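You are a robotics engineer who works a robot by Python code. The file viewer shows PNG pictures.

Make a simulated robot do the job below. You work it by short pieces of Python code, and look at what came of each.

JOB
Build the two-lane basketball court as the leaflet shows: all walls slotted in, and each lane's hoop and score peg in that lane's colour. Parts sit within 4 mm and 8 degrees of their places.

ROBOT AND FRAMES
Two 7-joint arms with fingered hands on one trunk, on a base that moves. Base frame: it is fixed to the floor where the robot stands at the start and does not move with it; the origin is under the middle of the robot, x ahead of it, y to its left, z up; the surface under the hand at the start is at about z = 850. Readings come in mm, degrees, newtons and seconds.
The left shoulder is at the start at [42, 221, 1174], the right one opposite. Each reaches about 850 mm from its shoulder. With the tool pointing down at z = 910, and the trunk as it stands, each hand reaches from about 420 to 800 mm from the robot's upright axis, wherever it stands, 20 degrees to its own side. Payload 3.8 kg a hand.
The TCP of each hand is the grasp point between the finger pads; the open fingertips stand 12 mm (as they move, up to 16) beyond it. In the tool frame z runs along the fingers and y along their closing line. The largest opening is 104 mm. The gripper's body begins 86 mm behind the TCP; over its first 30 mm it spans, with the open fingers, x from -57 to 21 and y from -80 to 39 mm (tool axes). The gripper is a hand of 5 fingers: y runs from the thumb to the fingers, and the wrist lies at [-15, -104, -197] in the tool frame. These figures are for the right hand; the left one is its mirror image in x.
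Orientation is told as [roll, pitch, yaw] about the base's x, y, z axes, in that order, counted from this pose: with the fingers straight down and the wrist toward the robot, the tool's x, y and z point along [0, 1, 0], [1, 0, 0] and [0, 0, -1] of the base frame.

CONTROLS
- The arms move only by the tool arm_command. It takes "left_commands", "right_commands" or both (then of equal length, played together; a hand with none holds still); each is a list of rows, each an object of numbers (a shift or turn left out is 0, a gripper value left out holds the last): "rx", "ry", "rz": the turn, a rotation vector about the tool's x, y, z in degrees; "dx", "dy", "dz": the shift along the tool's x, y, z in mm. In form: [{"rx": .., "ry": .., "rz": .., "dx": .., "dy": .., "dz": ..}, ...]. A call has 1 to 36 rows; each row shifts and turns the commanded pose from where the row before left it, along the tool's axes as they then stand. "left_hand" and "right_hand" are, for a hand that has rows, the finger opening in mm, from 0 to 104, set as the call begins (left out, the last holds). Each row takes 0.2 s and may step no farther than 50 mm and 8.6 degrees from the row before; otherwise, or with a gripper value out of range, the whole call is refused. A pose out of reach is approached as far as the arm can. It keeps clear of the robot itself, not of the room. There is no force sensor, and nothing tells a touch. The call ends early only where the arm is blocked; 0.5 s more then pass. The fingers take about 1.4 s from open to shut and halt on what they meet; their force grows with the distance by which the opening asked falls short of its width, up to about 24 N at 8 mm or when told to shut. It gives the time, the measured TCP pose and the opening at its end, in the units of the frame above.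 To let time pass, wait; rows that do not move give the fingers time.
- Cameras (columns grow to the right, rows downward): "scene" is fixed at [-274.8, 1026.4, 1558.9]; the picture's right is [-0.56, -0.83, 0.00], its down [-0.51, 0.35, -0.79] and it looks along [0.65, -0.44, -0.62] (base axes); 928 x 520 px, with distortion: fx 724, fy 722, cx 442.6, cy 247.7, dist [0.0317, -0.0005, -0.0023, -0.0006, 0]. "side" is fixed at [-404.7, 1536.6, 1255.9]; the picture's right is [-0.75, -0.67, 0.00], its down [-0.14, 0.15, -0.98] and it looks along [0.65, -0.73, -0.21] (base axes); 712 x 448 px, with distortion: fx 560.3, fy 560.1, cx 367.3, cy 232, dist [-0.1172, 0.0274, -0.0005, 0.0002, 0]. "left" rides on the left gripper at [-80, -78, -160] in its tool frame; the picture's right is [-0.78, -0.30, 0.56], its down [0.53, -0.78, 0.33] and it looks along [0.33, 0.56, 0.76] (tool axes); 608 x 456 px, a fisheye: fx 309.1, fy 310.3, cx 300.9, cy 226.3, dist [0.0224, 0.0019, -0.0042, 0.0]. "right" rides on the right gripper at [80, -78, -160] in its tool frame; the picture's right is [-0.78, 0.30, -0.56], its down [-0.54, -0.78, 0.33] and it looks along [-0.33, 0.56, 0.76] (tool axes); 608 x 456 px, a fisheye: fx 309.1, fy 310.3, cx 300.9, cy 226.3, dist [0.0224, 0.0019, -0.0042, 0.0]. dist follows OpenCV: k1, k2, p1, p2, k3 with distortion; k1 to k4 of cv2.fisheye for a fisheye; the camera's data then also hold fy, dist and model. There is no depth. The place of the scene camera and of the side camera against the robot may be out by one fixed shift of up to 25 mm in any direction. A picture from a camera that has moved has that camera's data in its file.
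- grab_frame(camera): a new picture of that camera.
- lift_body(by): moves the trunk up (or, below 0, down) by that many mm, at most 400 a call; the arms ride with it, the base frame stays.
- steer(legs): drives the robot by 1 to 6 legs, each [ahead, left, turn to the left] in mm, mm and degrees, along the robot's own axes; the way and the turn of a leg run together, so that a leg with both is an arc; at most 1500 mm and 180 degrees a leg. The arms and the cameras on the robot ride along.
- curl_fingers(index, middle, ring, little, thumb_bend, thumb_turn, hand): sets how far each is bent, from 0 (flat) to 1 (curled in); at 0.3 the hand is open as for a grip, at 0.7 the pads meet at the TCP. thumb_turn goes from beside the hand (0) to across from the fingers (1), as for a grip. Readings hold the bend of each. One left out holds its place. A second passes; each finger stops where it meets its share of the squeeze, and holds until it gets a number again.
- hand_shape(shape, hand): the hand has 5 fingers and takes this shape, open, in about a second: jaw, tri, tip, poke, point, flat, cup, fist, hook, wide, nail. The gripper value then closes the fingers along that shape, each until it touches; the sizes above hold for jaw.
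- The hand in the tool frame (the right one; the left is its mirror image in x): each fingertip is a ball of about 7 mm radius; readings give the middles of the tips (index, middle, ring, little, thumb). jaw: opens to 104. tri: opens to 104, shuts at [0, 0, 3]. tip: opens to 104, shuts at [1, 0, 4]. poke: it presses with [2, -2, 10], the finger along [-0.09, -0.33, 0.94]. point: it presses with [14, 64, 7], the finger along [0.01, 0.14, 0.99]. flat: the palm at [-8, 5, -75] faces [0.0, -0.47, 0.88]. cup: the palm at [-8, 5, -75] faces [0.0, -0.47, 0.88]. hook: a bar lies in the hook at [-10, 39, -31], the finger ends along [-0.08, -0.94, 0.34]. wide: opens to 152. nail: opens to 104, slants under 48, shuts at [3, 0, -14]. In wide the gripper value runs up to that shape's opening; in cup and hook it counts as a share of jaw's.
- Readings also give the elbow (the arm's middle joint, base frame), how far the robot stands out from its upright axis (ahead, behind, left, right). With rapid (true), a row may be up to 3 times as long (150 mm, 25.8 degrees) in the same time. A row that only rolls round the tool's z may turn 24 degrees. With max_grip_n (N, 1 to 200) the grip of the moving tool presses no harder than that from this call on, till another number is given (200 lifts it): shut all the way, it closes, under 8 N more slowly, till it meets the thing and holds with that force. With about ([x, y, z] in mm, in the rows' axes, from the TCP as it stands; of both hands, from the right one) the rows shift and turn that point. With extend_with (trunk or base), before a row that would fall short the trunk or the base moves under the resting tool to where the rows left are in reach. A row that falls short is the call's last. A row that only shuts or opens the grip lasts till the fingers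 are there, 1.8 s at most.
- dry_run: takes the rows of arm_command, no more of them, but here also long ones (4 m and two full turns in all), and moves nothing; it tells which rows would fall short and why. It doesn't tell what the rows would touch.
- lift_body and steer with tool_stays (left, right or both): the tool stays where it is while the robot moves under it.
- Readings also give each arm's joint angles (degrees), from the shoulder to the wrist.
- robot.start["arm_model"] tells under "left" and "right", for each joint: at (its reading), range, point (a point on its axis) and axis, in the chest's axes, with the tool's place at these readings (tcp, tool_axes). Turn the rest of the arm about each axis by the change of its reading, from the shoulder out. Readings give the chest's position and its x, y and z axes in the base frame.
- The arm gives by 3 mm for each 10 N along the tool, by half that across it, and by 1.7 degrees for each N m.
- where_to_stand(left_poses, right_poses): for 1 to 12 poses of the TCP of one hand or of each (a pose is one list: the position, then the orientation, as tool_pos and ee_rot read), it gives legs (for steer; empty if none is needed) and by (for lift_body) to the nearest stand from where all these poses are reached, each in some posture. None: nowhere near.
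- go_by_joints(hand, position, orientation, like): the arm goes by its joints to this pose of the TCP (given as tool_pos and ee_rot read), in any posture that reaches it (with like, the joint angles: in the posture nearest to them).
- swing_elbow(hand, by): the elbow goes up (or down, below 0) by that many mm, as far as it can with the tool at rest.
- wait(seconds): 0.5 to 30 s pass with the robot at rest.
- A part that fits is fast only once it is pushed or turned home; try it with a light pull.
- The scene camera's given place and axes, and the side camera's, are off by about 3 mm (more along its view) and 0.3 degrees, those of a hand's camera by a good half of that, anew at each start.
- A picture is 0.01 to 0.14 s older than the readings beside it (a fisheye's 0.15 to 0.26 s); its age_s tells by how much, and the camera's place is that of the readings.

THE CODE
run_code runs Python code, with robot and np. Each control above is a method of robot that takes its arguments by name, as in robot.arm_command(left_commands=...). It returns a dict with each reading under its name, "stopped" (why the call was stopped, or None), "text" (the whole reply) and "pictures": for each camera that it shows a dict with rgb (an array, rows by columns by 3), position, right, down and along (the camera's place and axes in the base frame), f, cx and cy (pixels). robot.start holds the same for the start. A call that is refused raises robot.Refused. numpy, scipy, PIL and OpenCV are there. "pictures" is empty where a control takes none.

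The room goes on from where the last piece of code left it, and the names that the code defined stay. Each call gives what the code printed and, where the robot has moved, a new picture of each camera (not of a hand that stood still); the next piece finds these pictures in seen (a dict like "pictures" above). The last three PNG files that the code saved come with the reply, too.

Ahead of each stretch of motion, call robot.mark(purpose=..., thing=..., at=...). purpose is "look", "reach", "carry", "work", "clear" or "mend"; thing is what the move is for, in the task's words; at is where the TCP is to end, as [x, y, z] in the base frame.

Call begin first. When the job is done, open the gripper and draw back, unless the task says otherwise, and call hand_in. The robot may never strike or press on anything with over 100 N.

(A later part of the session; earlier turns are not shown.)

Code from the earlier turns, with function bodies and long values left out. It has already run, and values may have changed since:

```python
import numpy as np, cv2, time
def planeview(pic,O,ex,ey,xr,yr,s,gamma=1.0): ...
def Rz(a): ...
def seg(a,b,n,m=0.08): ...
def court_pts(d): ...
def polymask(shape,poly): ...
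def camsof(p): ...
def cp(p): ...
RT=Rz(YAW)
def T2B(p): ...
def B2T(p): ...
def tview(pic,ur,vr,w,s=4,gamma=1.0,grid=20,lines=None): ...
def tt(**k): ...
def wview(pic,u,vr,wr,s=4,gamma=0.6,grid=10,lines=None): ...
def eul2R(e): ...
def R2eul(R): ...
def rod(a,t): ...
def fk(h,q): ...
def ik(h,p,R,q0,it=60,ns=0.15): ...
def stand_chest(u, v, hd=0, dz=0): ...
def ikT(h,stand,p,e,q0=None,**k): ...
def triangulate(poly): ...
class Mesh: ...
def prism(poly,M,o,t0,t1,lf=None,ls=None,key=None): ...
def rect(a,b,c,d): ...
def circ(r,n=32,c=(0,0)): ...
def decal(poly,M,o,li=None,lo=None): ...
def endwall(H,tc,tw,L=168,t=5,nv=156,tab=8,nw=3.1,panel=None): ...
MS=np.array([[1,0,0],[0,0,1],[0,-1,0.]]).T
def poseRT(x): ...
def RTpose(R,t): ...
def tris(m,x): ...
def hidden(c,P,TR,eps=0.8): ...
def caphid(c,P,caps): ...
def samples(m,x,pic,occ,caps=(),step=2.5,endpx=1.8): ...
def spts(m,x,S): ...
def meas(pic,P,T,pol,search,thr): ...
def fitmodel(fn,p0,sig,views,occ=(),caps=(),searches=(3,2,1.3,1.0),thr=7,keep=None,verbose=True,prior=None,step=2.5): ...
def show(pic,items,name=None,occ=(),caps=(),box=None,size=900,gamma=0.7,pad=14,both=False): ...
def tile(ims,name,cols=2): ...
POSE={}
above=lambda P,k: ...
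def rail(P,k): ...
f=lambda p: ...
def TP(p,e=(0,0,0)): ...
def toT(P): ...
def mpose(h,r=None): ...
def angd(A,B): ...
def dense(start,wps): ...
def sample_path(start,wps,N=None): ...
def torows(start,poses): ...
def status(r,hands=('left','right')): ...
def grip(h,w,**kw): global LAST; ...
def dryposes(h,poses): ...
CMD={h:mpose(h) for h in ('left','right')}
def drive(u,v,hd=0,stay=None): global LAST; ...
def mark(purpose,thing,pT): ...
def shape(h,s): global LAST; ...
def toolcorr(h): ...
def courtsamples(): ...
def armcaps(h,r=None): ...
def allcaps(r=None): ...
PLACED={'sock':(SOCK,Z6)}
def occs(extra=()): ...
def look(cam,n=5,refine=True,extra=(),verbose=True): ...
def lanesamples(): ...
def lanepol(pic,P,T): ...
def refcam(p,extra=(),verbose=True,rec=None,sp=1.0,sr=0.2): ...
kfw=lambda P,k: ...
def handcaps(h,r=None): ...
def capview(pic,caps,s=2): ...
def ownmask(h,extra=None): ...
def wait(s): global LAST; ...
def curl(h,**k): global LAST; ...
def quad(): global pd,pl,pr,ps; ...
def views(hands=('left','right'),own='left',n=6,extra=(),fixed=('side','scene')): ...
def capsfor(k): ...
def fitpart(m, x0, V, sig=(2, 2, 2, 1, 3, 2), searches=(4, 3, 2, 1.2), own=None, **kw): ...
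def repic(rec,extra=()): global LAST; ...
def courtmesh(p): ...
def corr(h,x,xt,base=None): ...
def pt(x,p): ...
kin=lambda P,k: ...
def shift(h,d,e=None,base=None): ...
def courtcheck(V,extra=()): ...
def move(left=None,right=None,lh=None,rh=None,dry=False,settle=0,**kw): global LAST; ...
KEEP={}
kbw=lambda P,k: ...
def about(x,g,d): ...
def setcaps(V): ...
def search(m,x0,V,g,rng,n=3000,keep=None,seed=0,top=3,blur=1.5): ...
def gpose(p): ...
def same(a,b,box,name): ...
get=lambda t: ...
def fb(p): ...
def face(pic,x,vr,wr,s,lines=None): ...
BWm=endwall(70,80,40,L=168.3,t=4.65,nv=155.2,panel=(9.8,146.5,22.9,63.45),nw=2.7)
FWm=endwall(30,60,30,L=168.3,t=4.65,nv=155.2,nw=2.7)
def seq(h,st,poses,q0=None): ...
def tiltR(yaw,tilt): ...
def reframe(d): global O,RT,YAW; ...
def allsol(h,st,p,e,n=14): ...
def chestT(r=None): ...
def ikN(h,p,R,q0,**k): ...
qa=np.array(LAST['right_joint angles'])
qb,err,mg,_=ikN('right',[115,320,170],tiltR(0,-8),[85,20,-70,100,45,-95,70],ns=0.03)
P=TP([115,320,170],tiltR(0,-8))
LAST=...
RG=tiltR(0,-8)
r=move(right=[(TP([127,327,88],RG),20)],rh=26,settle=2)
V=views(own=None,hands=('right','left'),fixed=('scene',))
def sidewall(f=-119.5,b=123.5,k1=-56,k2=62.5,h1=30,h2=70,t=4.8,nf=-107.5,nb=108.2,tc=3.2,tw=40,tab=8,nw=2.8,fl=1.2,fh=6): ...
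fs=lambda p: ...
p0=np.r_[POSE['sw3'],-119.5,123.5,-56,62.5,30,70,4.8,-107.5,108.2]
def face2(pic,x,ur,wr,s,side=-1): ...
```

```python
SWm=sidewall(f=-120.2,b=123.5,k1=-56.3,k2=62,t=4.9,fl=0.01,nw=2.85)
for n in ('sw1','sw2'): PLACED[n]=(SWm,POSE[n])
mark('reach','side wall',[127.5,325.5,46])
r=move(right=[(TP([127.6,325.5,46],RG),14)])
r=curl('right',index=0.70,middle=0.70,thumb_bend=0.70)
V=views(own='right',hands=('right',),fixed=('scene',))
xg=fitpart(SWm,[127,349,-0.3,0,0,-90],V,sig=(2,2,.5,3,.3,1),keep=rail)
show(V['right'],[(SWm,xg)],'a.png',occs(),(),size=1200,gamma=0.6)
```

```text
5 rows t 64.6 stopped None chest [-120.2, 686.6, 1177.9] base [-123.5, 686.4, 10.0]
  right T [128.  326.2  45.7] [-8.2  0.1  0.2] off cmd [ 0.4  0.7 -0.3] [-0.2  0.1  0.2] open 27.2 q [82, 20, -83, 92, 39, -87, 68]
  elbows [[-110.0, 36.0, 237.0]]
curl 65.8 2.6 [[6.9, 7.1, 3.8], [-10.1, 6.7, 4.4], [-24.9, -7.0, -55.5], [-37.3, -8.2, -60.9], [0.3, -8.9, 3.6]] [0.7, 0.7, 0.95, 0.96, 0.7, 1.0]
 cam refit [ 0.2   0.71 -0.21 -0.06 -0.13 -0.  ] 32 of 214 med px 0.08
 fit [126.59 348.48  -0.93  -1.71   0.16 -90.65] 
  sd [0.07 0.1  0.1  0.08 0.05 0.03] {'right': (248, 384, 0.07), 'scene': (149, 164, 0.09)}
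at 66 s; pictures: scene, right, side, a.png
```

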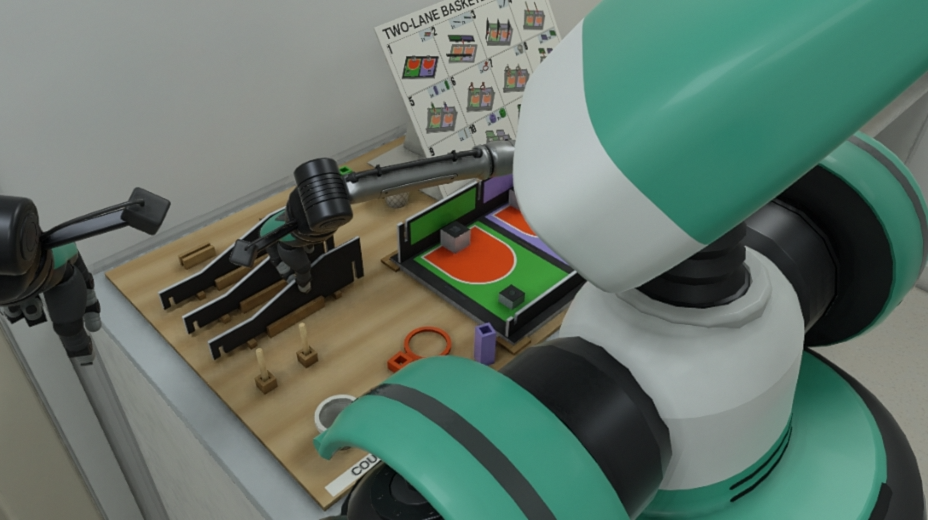

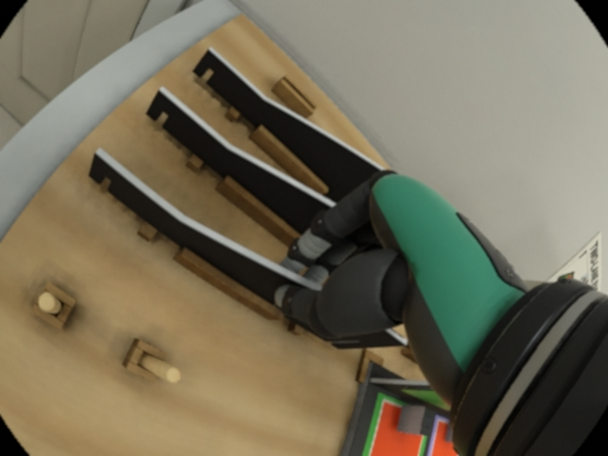

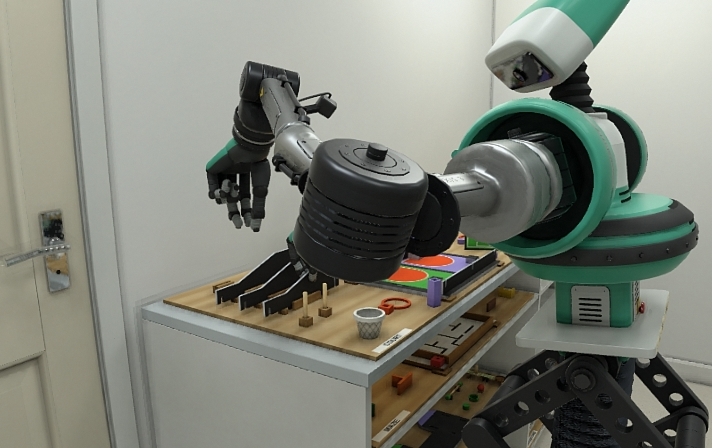

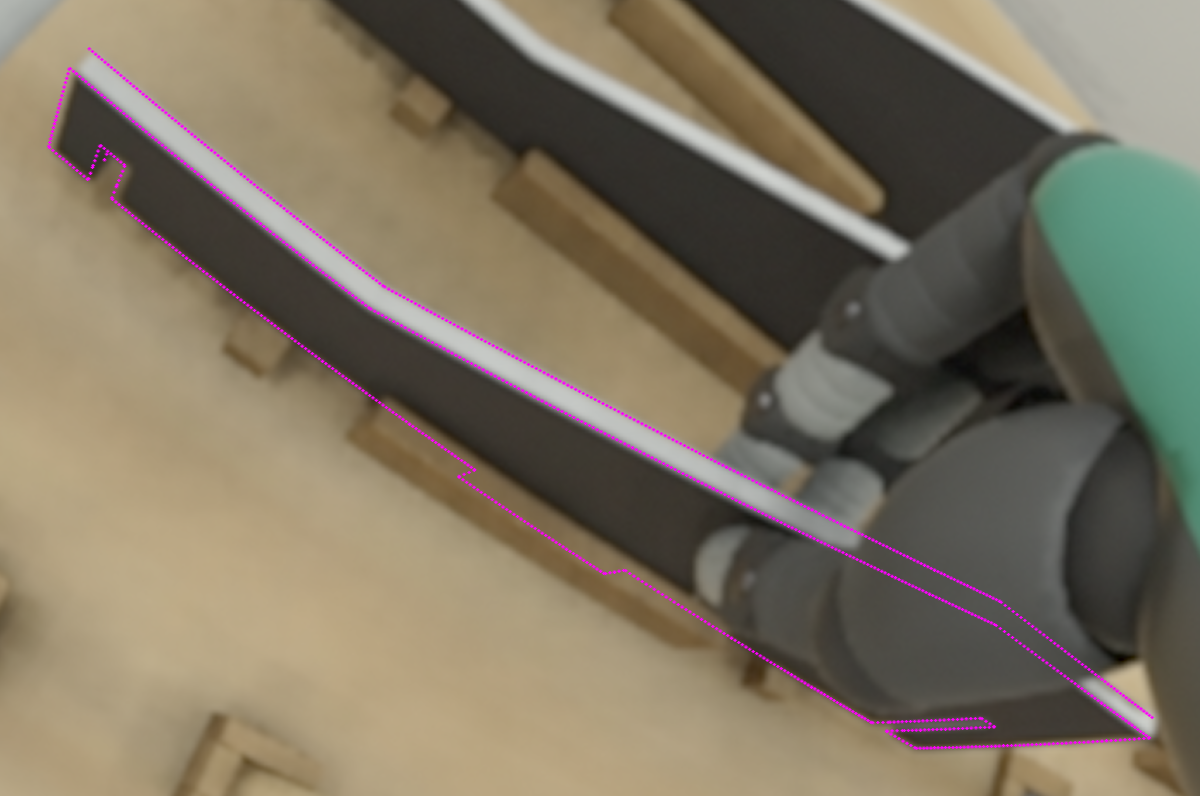

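```python
mark('carry','side wall',[24,-156,130])
r=move(right=[(shift('right',[0,0,22]),11,8),(shift('right',[-8,-5,94]),28)],settle=2); print(r['right_fingertips'])
V=views(own='right',hands=('right','left'),fixed=('scene',)); tp=B2T(mpose('right')[0])
xs=search(SWm,xg+[-8,-5,94,0,0,0],{'right':V['right']},tp-[0,0,3],[3,3,4,8,10,10])
x=fitpart(SWm,xs,{'right':V['right']},sig=(3,3,3,4,4,4))
for k in ('left','scene'): x2=fitpart(SWm,x,{k:V[k]},sig=(1.5,1.5,1,4,4,4),searches=(5,3,2,1.2))
tile([show(V[k],[(SWm,x)],None,occs(),(),size=s,gamma=0.6) for k,s in (('right',1000),('left',600),('scene',700))],'a.png')
```

```text
8 rows t 67.5 stopped None chest [-120.0, 686.6, 1177.8] base [-123.5, 686.4, 10.0]
  right T [118.7 321.  140.1] [-8.2  0.1  0.2] off cmd [-0.9  0.5  0.1] [-0.2  0.1  0.2] open 2.6 q [89, 21, -76, 96, 46, -96, 65]
  elbows [[-106.0, 34.0, 277.0]]
[[4.5, 9.2, 3.5], [-10.0, 5.5, 4.7], [-24.9, -7.0, -55.5], [-37.3, -8.2, -60.9], [-0.5, -8.3, 3.5]]
 cam refit [ 0.14 -0.76  0.32  0.06 -0.04  0.05] 61 of 230 med px 0.13
 cam refit [ 0.53  0.42 -0.06  0.12 -0.08  0.25] 32 of 232 med px 0.05
 search [(np.float64(8.2), [1.1, -1.0, -2.7, 0.1, -0.8, -7.4]), (np.float64(8.1), [0.1, -1.2, -1.3, 0.2, -1.6, -7.2])]
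 fit [122.46 342.75  92.42  -1.01   0.5  -97.79] 
  sd [0.08 0.08 0.16 0.04 0.1  0.06] {'right': (365, 470, 0.07)}
 fit [125.15 343.6   93.69  -0.91   1.05 -97.37] 
  sd [0.52 0.44 0.67 0.17 0.19 0.19] {'left': (157, 211, 0.1)}
 fit [123.6  343.36  92.68  -0.8    0.74 -97.66] 
  sd [0.7  0.4  0.62 0.17 0.17 0.2 ] {'scene': (198, 251, 0.13)}
at 68 s; pictures: scene, right, side, a.png
```

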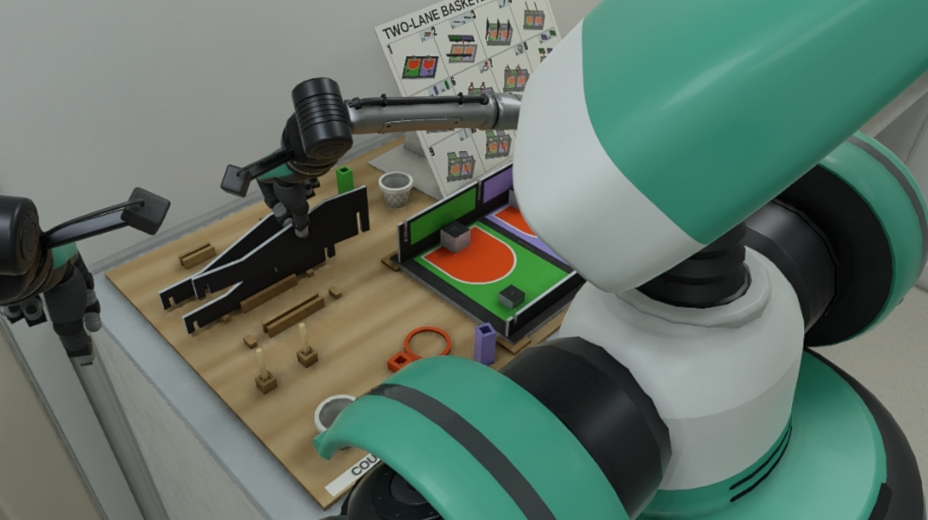

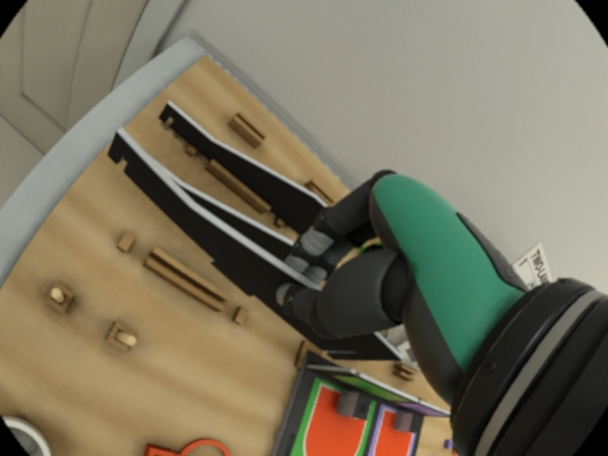

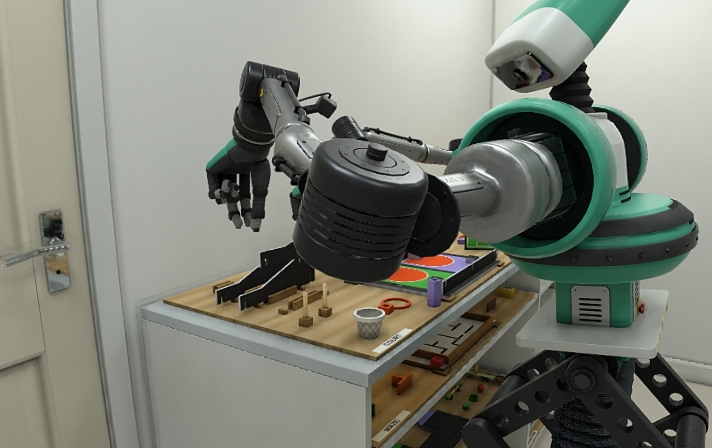

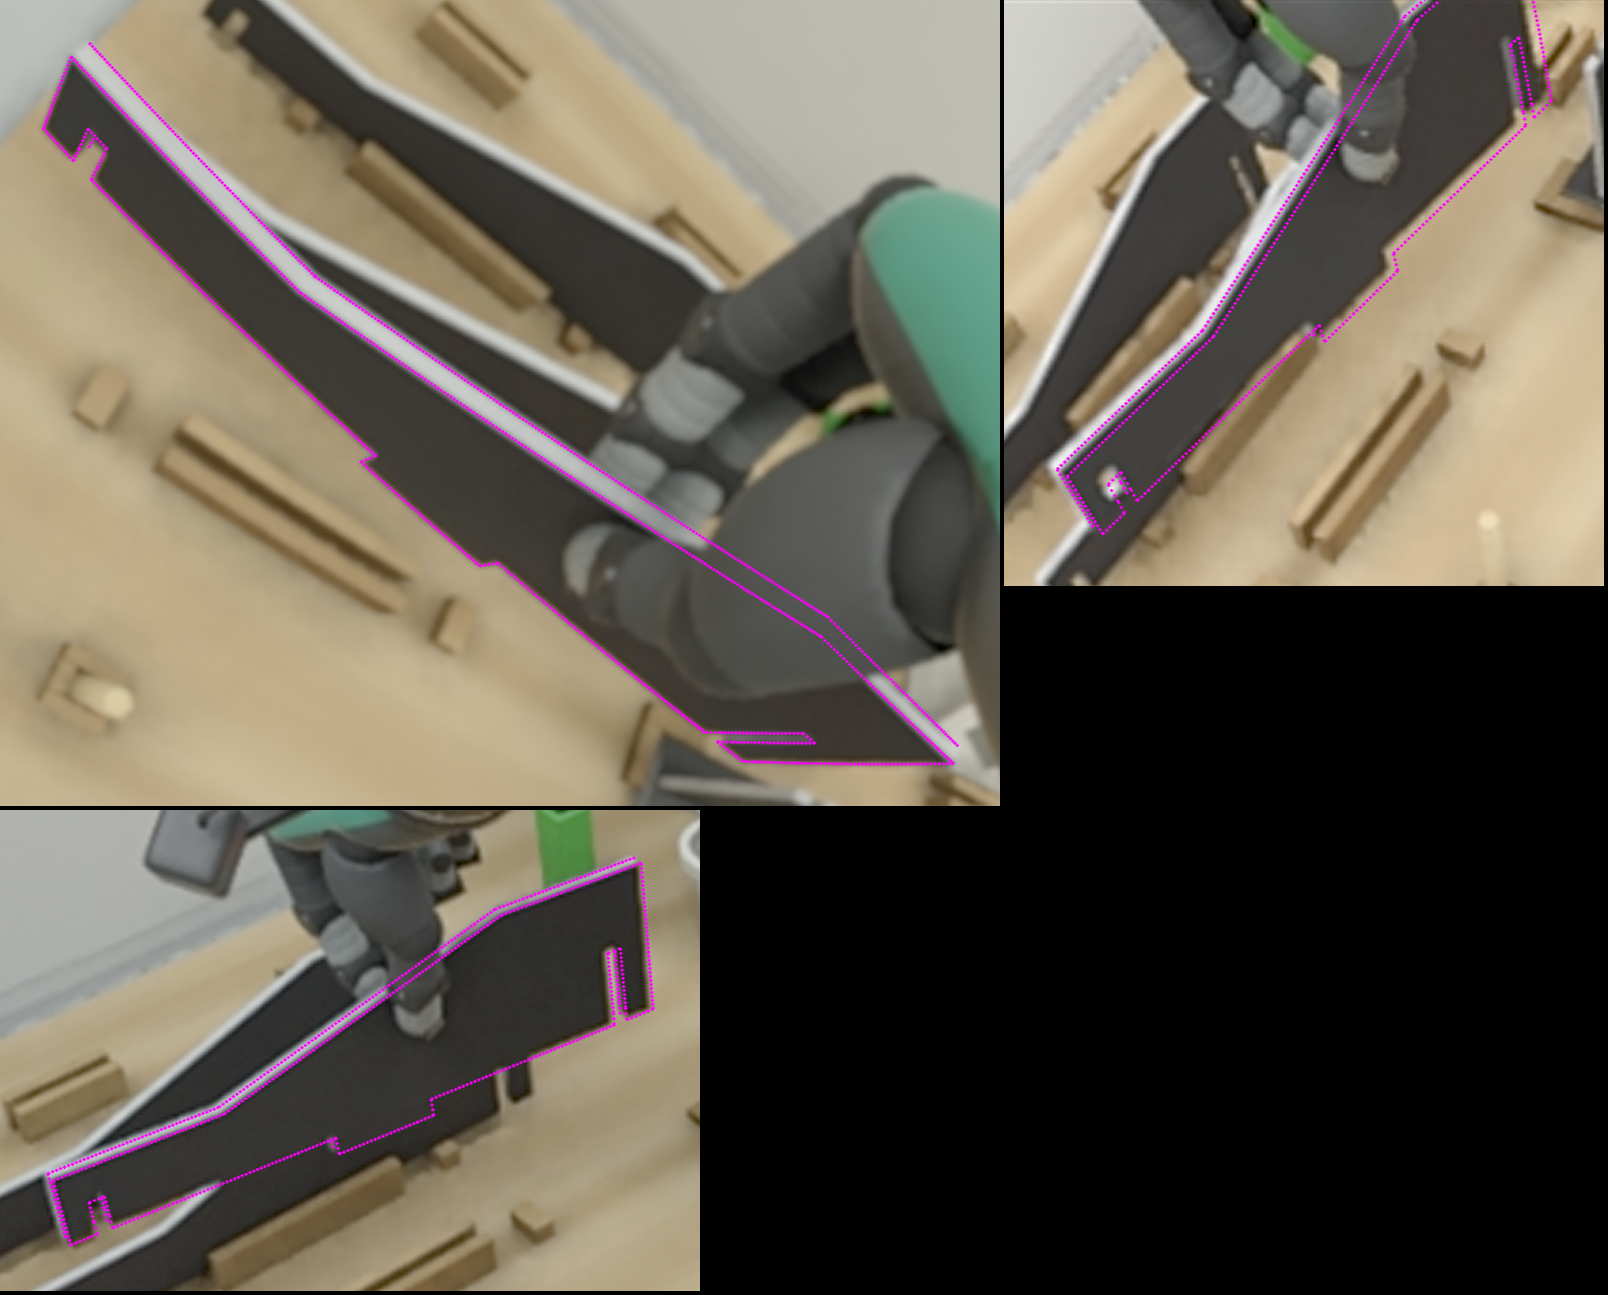

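```python
fs=lambda p:(sidewall(f=p[6],b=p[7],k1=p[8],k2=p[9],h1=p[10],h2=p[11],t=p[12],nf=p[13],nb=p[14],tc=p[15],tw=p[16],tab=p[17],nw=p[18],fl=0.01),p[:6])
setcaps(V); p0=np.r_[x,-120.2,123.5,-56.3,62,30,70,4.9,-107.5,108.2,3.2,40,8,2.85]
p=fitmodel(fs,p0,[2,2,1,1,1,1,1,1,2,2,.3,.3,.5,.01,.01,1,1,1,.5],{'right':V['right']},occs(),None,searches=(2,1.2,1))
p_=fitmodel(fs,p0,[2,2,1,1,1,1,1,1,2,2,.3,.3,.5,.01,.01,1,1,1,.5],{'scene':V['scene']},occs(),None,searches=(2,1.2,1))
xh=x.copy()
wp=[(corr('right',xh,[40,120,94,0,0,-48]),35,120),(corr('right',xh,[0.3,-155.6,90,0,0,0]),35,10),(corr('right',xh,[0.3,-155.6,76,0,0,0]),7)]
move(right=wp,dry=True)
dryposes('right',[w[0] for w in wp]+[corr('right',xh,[0.3,-155.6,0,0,0,0])])
```

```text
fit [ 122.61  342.51   92.32   -0.97    0.48  -97.8  -120.47  123.21  -57.37   63.46   29.98   70.07    5.17 -107.5   108.2     3.15   39.99    8.09    2.86] 
  sd [0.17 0.14 0.34 0.12 0.25 0.12 0.15 0.25 0.43 0.61 0.19 0.21 0.04 0.01 0.01 0.29 0.38 0.15 0.1 ] {'right': (362, 468, 0.05)}
 fit [ 124.55  343.06   91.93   -1.1     1.32  -96.89 -120.62  124.4   -57.58   62.2    29.94   69.78    5.39 -107.5   108.2     3.47   39.87    8.      1.93] 
  sd [0.83 0.51 0.74 0.31 0.22 0.26 0.38 0.2  0.55 0.73 0.18 0.25 0.12 0.01 0.01 0.56 0.91 1.   0.13] {'scene': (204, 249, 0.06)}
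17 rows; every row is in reach
right fingertips at the last pose, as now bent (base frame): [[397.0, 290.0, 990.0], [412.0, 292.0, 992.0], [422.0, 280.0, 1053.0], [433.0, 283.0, 1060.0], [407.0, 276.0, 991.0]]
every row is in reach
right fingertips at the last pose, as now bent (base frame): [[397.0, 291.0, 914.0], [412.0, 292.0, 916.0], [422.0, 281.0, 977.0], [433.0, 283.0, 984.0], [407.0, 276.0, 915.0]]
at 68 s; pictures: scene, side
```

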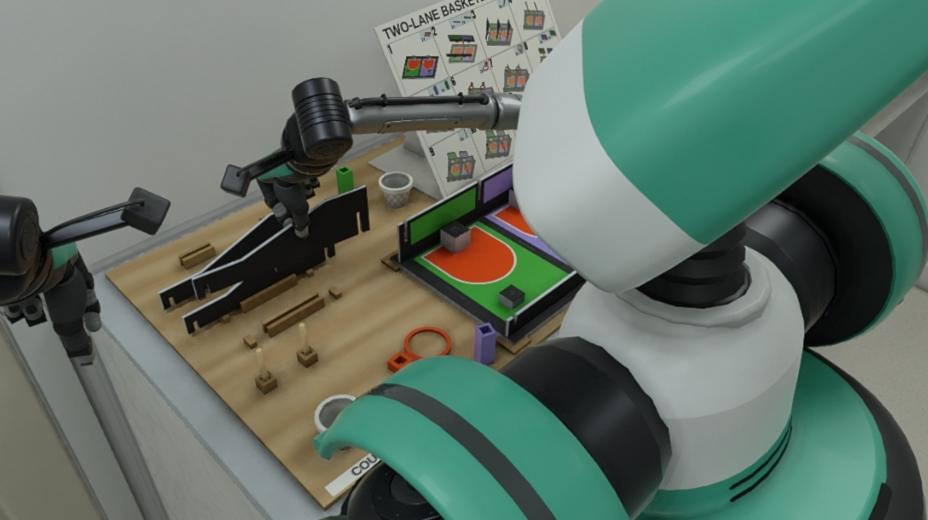

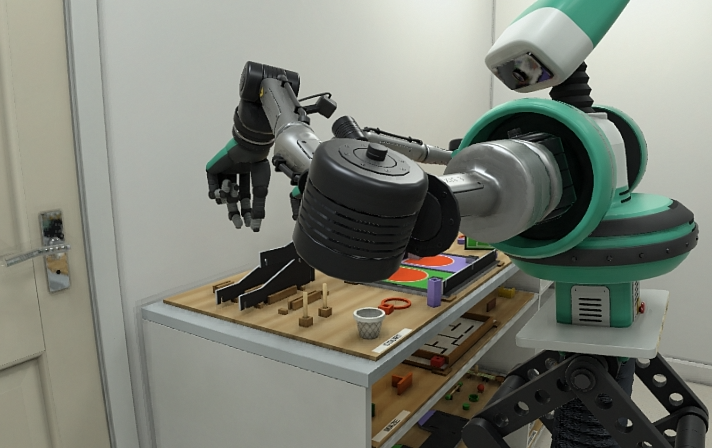

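```python
SWm=sidewall(f=-120.5,b=123.3,k1=-57.3,k2=63.2,t=5.15,fl=0.01,nw=2.86)
mark('carry','side wall',[24,-156,124])
r=move(right=wp,settle=2)
xt=np.array([0.3,-155.6,76,0,0,0.])
V=views(own='right',hands=('right',),fixed=(),n=8,extra=[(SWm,xt)]); tp=B2T(mpose('right')[0])
xs=search(SWm,xt,V,tp-[0,0,3],[2,2,3,4,4,4],n=1500)
x=fitpart(SWm,xs,V,sig=(3,3,3,4,4,4))
def fitplaced(n,V,held,sig=(.6,.6,.3,.1,1.5,.2)):
    m,x0=PLACED.pop(n); PLACED['held']=held
    try: print(n,end=''); return fitpart(m,x0,V,sig=sig,searches=(2.5,1.5,1.1),keep=kin)
    finally: PLACED[n]=(m,x0); del PLACED['held']
xb=fitplaced('bw',V,(SWm,x)); xf=fitplaced('fw',V,(SWm,x))
show(V['right'],[(SWm,x),(BWm,xb),(FWm,xf)],'a.png',occs([(SWm,x)]),handcaps('right'),size=1600,gamma=0.6)
```

```text
19 rows t 71.4 stopped None chest [-121.2, 686.7, 1178.6] base [-123.5, 686.4, 10.0]
  right T [  21.  -156.9  125.6] [-8.5 -1.  97.8] off cmd [-1.3 -0.7  1.9] [ 0.1 -0.1  0. ] open 2.6 q [77, 76, -62, 65, 121, -101, -107]
  elbows [[-289.0, -165.0, 288.0]]
 cam refit [-0.52  1.12  0.81  0.08 -0.25  0.01] 167 of 213 med px 0.11
 search [(np.float64(7.8), [-1.5, 1.2, -2.5, 0.7, -2.4, -2.5]), (np.float64(7.8), [-0.4, 1.1, -2.5, 0.8, -1.6, -2.1])]
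 fit [   2.63 -154.42   75.83    0.22   -0.31   -1.08] 
  sd [0.09 0.08 0.16 0.05 0.1  0.06] {'right': (357, 469, 0.07)}
bw fit [108.2   -0.13  -0.56  -0.11  -0.14   0.11] 
  sd [0.25 0.2  0.25 0.07 0.22 0.05] {'right': (114, 415, 0.25)}
fw fit [-107.35    0.52   -0.2    -0.05    0.17    0.07] 
  sd [0.26 0.36 0.29 0.1  0.5  0.03] {'right': (172, 244, 0.34)}
at 71 s; pictures: scene, right, side, a.png
```

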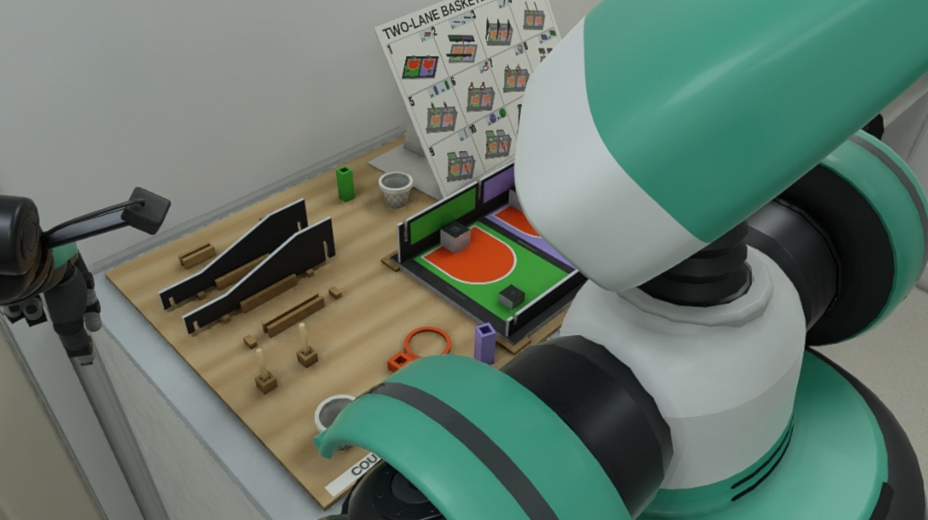

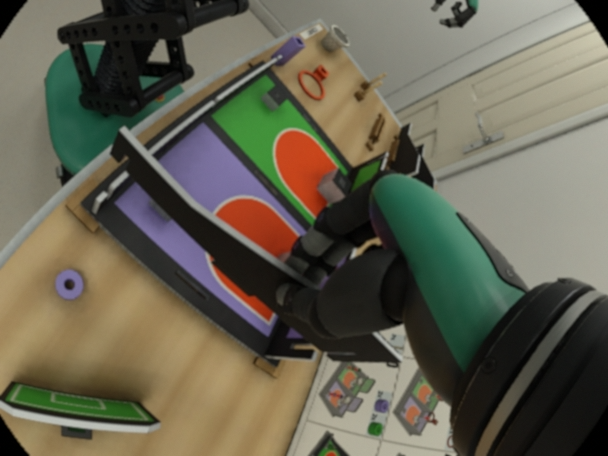

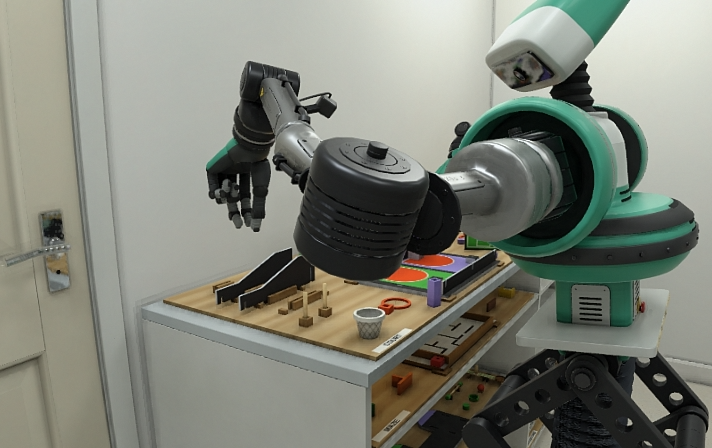

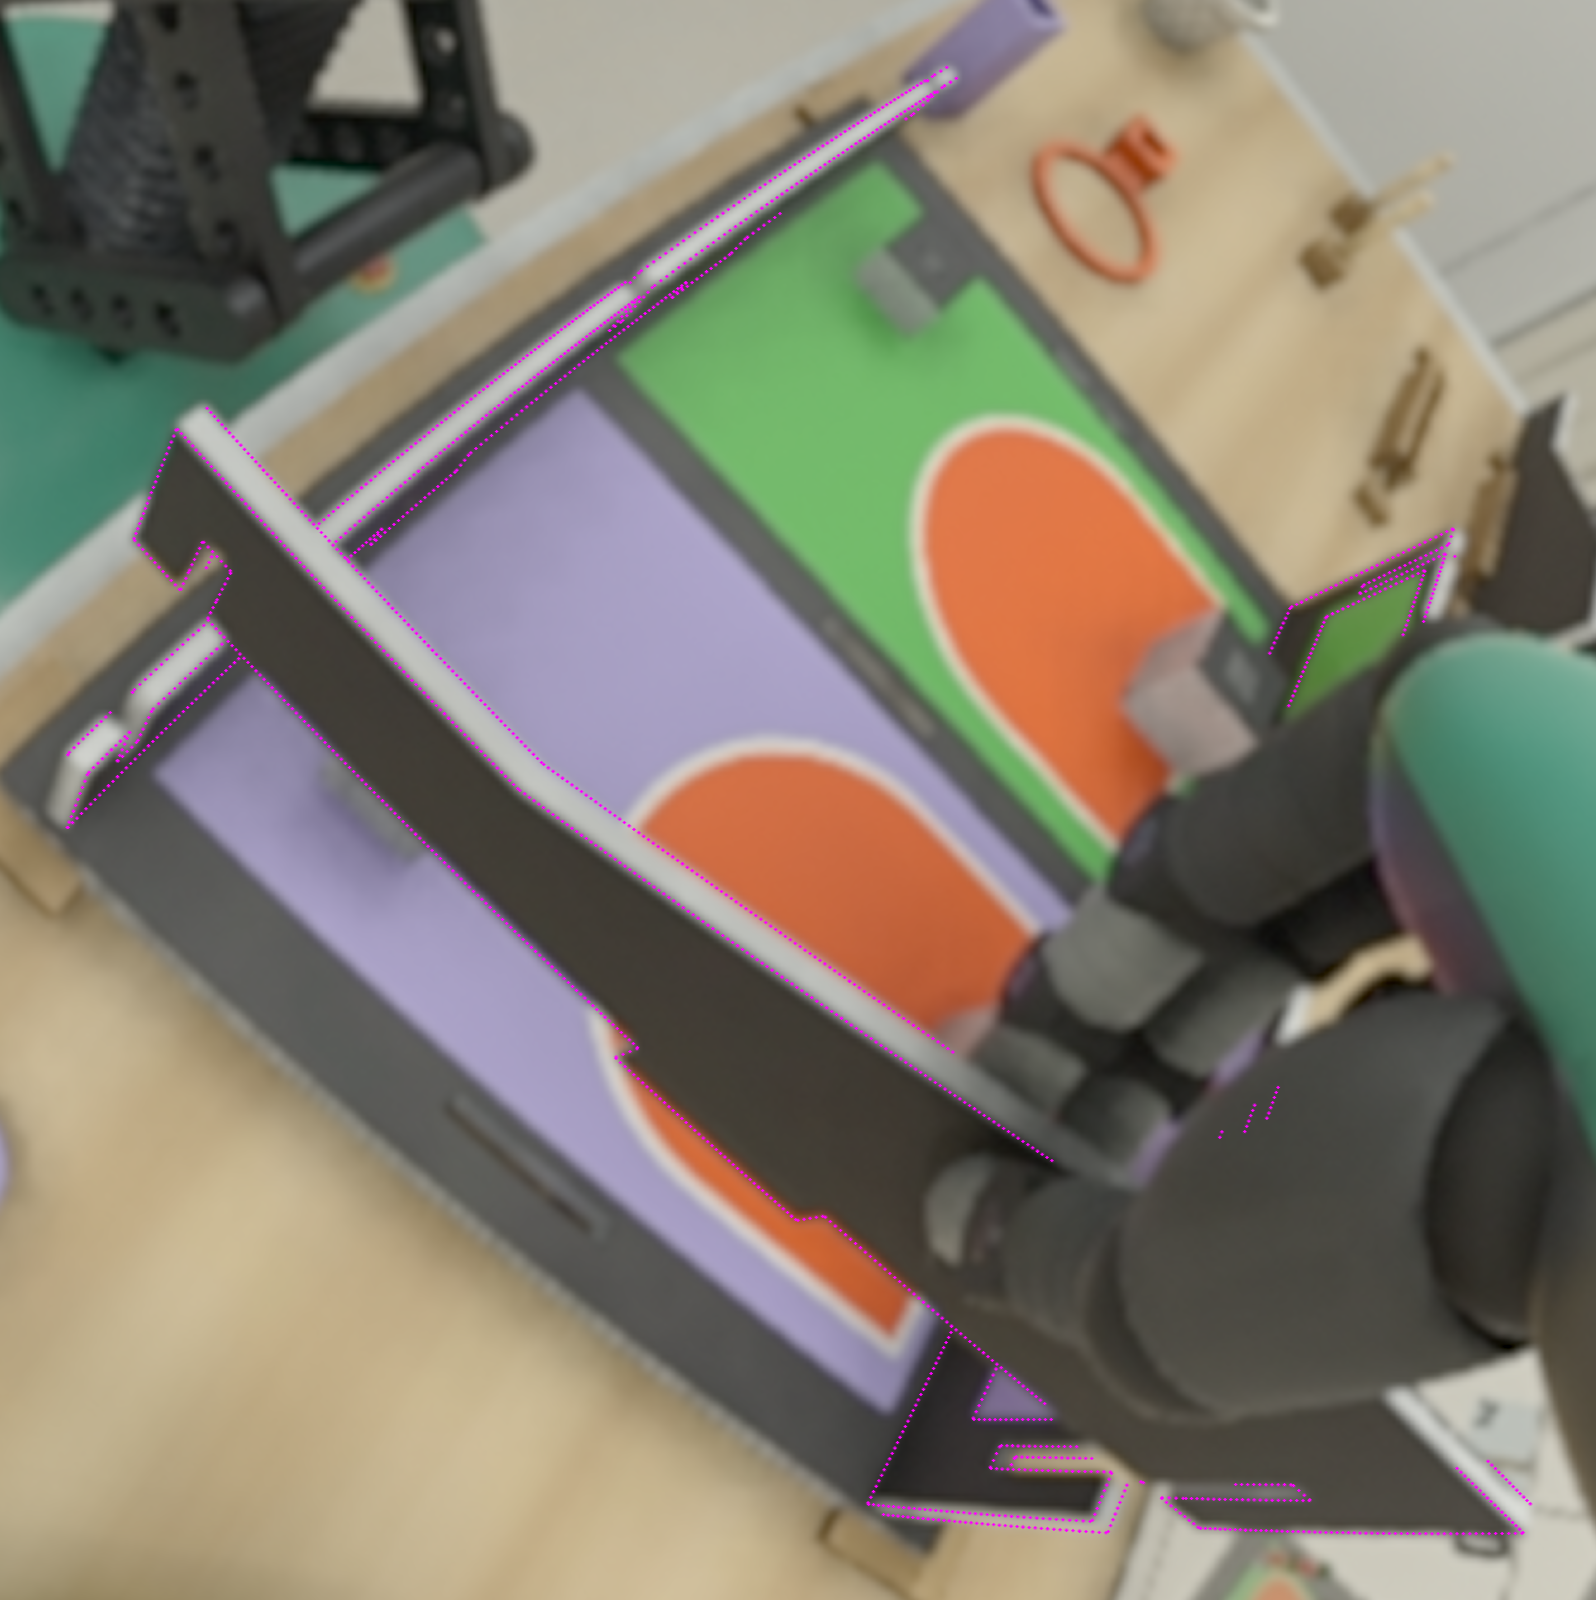

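```python
def notchfit(n,v,V,held):
    m,x0=PLACED.pop(n); PLACED['held']=held; top=70 if n=='bw' else 30
    try: y=fitpart(m,x0,V,sig=(.5,.6,0,0,0,0),searches=(2,1.2,1.0),keep=lambda P,k:(np.abs(P[:,1]-v)<35)&(P[:,2]>top*0.45),verbose=False,step=1.2)
    finally: PLACED[n]=(m,x0); del PLACED['held']
    return np.round([y[0],y[1]+np.sign(v)*155.2],2)
def swreport(x,v,V):
    print('  back notch',np.round(pt(x,[108.2,0,0]),2),np.round(pt(x,[108.2,0,35]),2),'wall',notchfit('bw',v,V,(SWm,x)),'| front notch',np.round(pt(x,[-107.5,0,0]),2),'wall',notchfit('fw',v,V,(SWm,x)),'| tab',np.round(pt(x,[3.2,0,-8]),2))
swreport(x,-155.2,V)
def swstep(x,wps,v,ws=None,settle=2,searches=(4,3,2,1.2),extra_views=()):
    r=move(right=[(corr('right',x,xt),sp) for xt,sp in wps],settle=settle); xt=np.array(wps[-1][0],float)
    V=views(own='right',hands=('right',),fixed=extra_views,n=8,extra=[(SWm,xt)])
    y=fitpart(SWm,xt,V,sig=(2,2,2,2,2,2),searches=searches,keep=(lambda P,k:P[:,2]>-0.1) if xt[2]<9 else None); swreport(y,v,V)
    show(V['right'],[(SWm,y)],'a.png',occs([(SWm,y)]),handcaps('right'),size=1300,gamma=0.6)
    return y,V
mark('carry','side wall',[22,-157,120])
x,V=swstep(x,[([0.05,-155.3,71.8,0,0,0],1.5)],-155.2)
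```

```text
back notch [ 110.8  -156.47   76.4 ] [ 110.62 -156.6   111.4 ] wall [ 108.62 -155.14] | front notch [-104.85 -152.39   75.25] wall [-107.13 -154.45] | tab [   5.87 -154.45   67.84]
7 rows t 72.9 stopped None chest [-121.2, 686.7, 1178.6] base [-123.5, 686.4, 10.0]
  right T [  20.6 -157.   120. ] [-8.4 -0.9 98.7] off cmd [ 0.5 -0.5  0.4] [-0.1 -0.1 -0.2] open 2.6 q [77, 76, -62, 65, 120, -101, -108]
  elbows [[-290.0, -166.0, 285.0]]
 cam refit [ 0.35  1.44  1.09 -0.03 -0.09  0.06] 166 of 206 med px 0.09
 fit [   0.83 -154.53   71.68    0.03   -0.02   -0.06] 
  sd [0.1  0.08 0.17 0.05 0.1  0.06] {'right': (359, 470, 0.07)}
  back notch [ 109.03 -154.64   71.71] [ 109.02 -154.66  106.71] wall [ 108.47 -154.89] | front notch [-106.67 -154.41   71.64] wall [-107.11 -154.62] | tab [   4.04 -154.53   63.68]
at 73 s; pictures: scene, right, side, a.png
```

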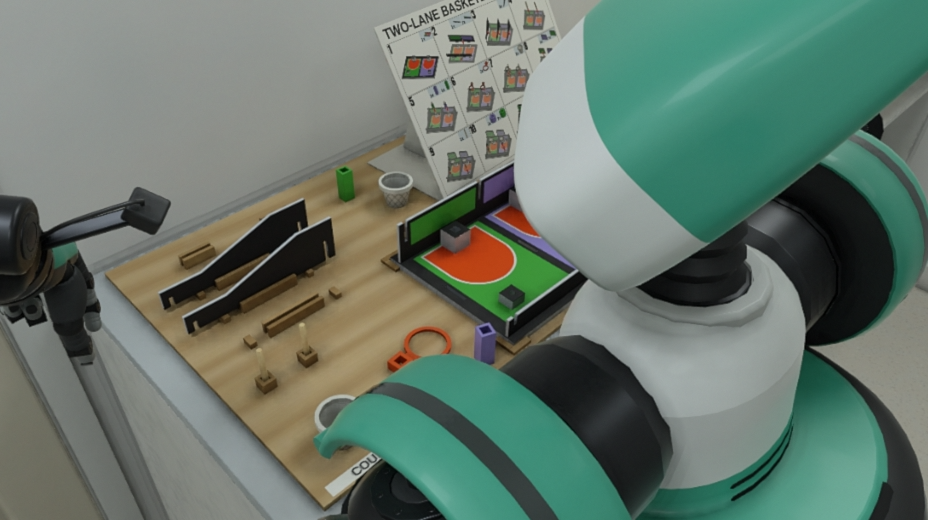

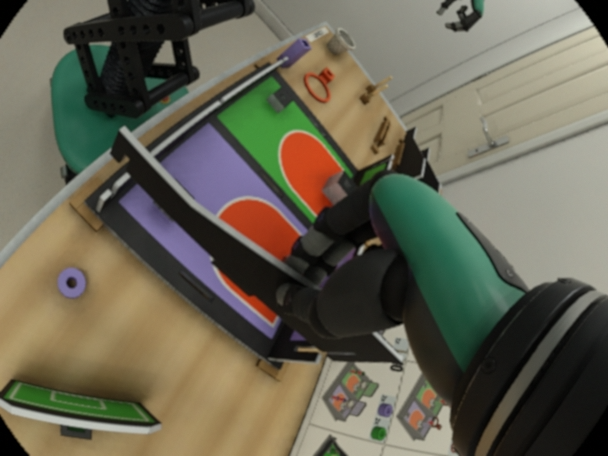

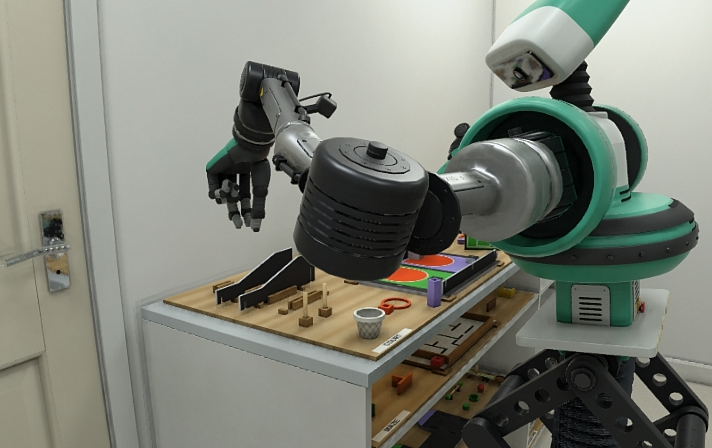

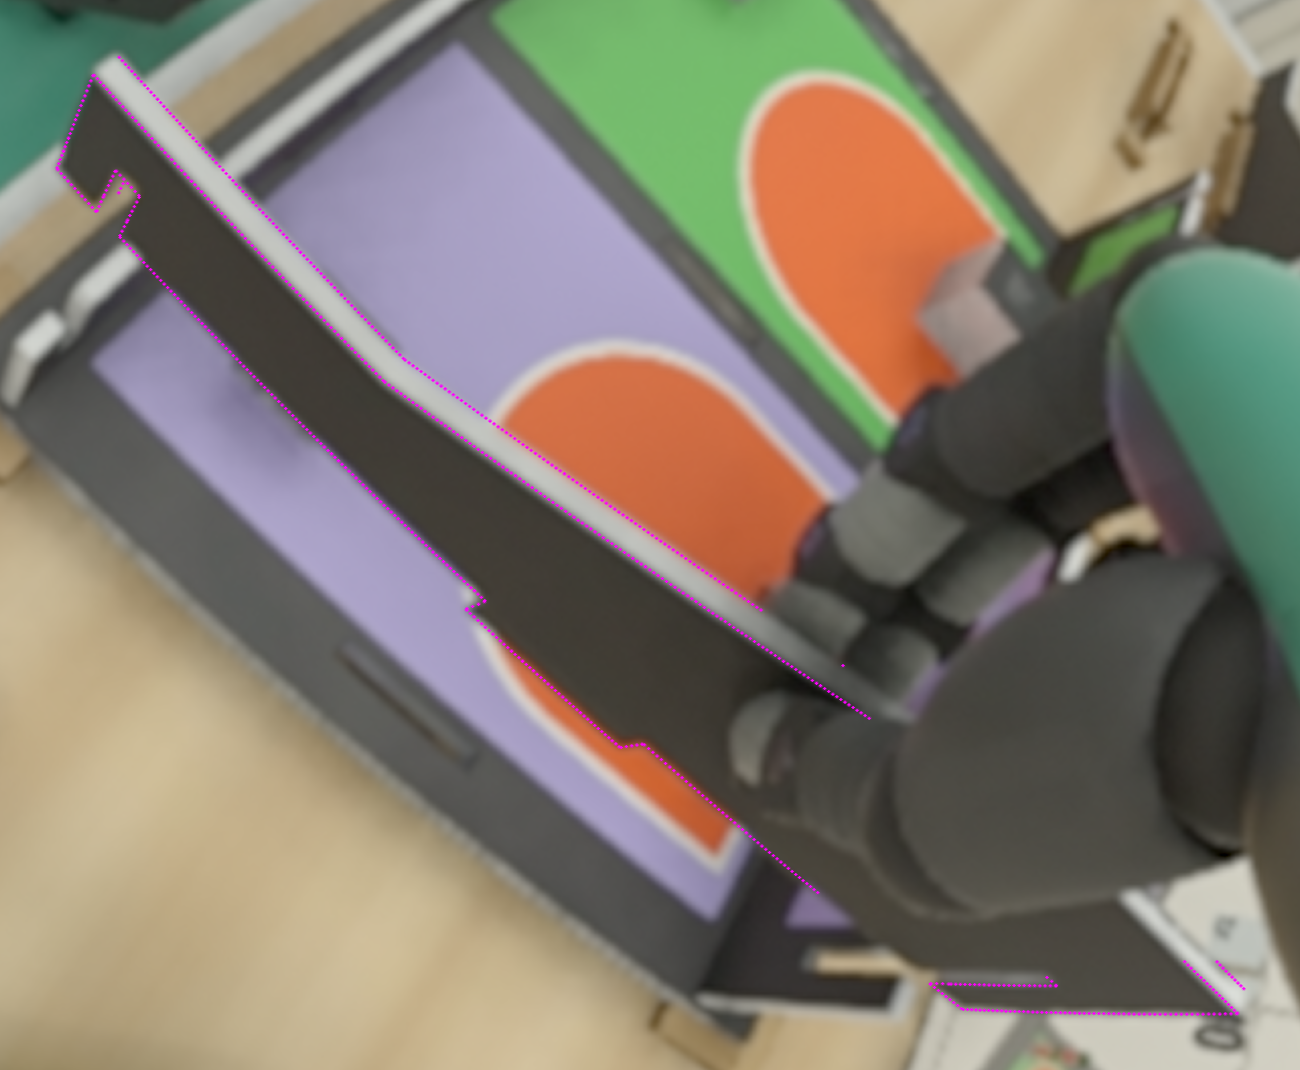

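```python
mark('carry','side wall',[21,-157,86])
x,V=swstep(x,[([0.3,-154.8,71.0,0,0,0],0.9),([0.3,-154.8,65,0,0,0],2.2),([0.3,-154.8,37.5,0,0,0],6)],-155.2,searches=(6,4,2,1.2))
```

```text
12 rows t 75.7 stopped None chest [-121.2, 686.7, 1178.6] base [-123.5, 686.4, 10.0]
  right T [  20.  -156.6   84.5] [-8.4 -0.9 98.7] off cmd [ 0.5  0.2 -0.9] [-0.1 -0.2 -0.2] open 2.6 q [72, 76, -62, 64, 121, -98, -111]
  elbows [[-290.0, -165.0, 276.0]]
 cam refit [-1.44  0.83  1.21 -0.09  0.01  0.08] 161 of 195 med px 0.1
 fit [  -0.41 -155.32   37.47    0.05   -0.04   -0.11] 
  sd [0.08 0.07 0.16 0.04 0.11 0.06] {'right': (322, 449, 0.05)}
  back notch [ 107.79 -155.53   37.54] [ 107.77 -155.56   72.54] wall [ 107.82 -154.56] | front notch [-107.91 -155.11   37.4 ] wall [-107.26 -154.62] | tab [   2.8  -155.32   29.47]
at 76 s; pictures: scene, right, side, a.png
```

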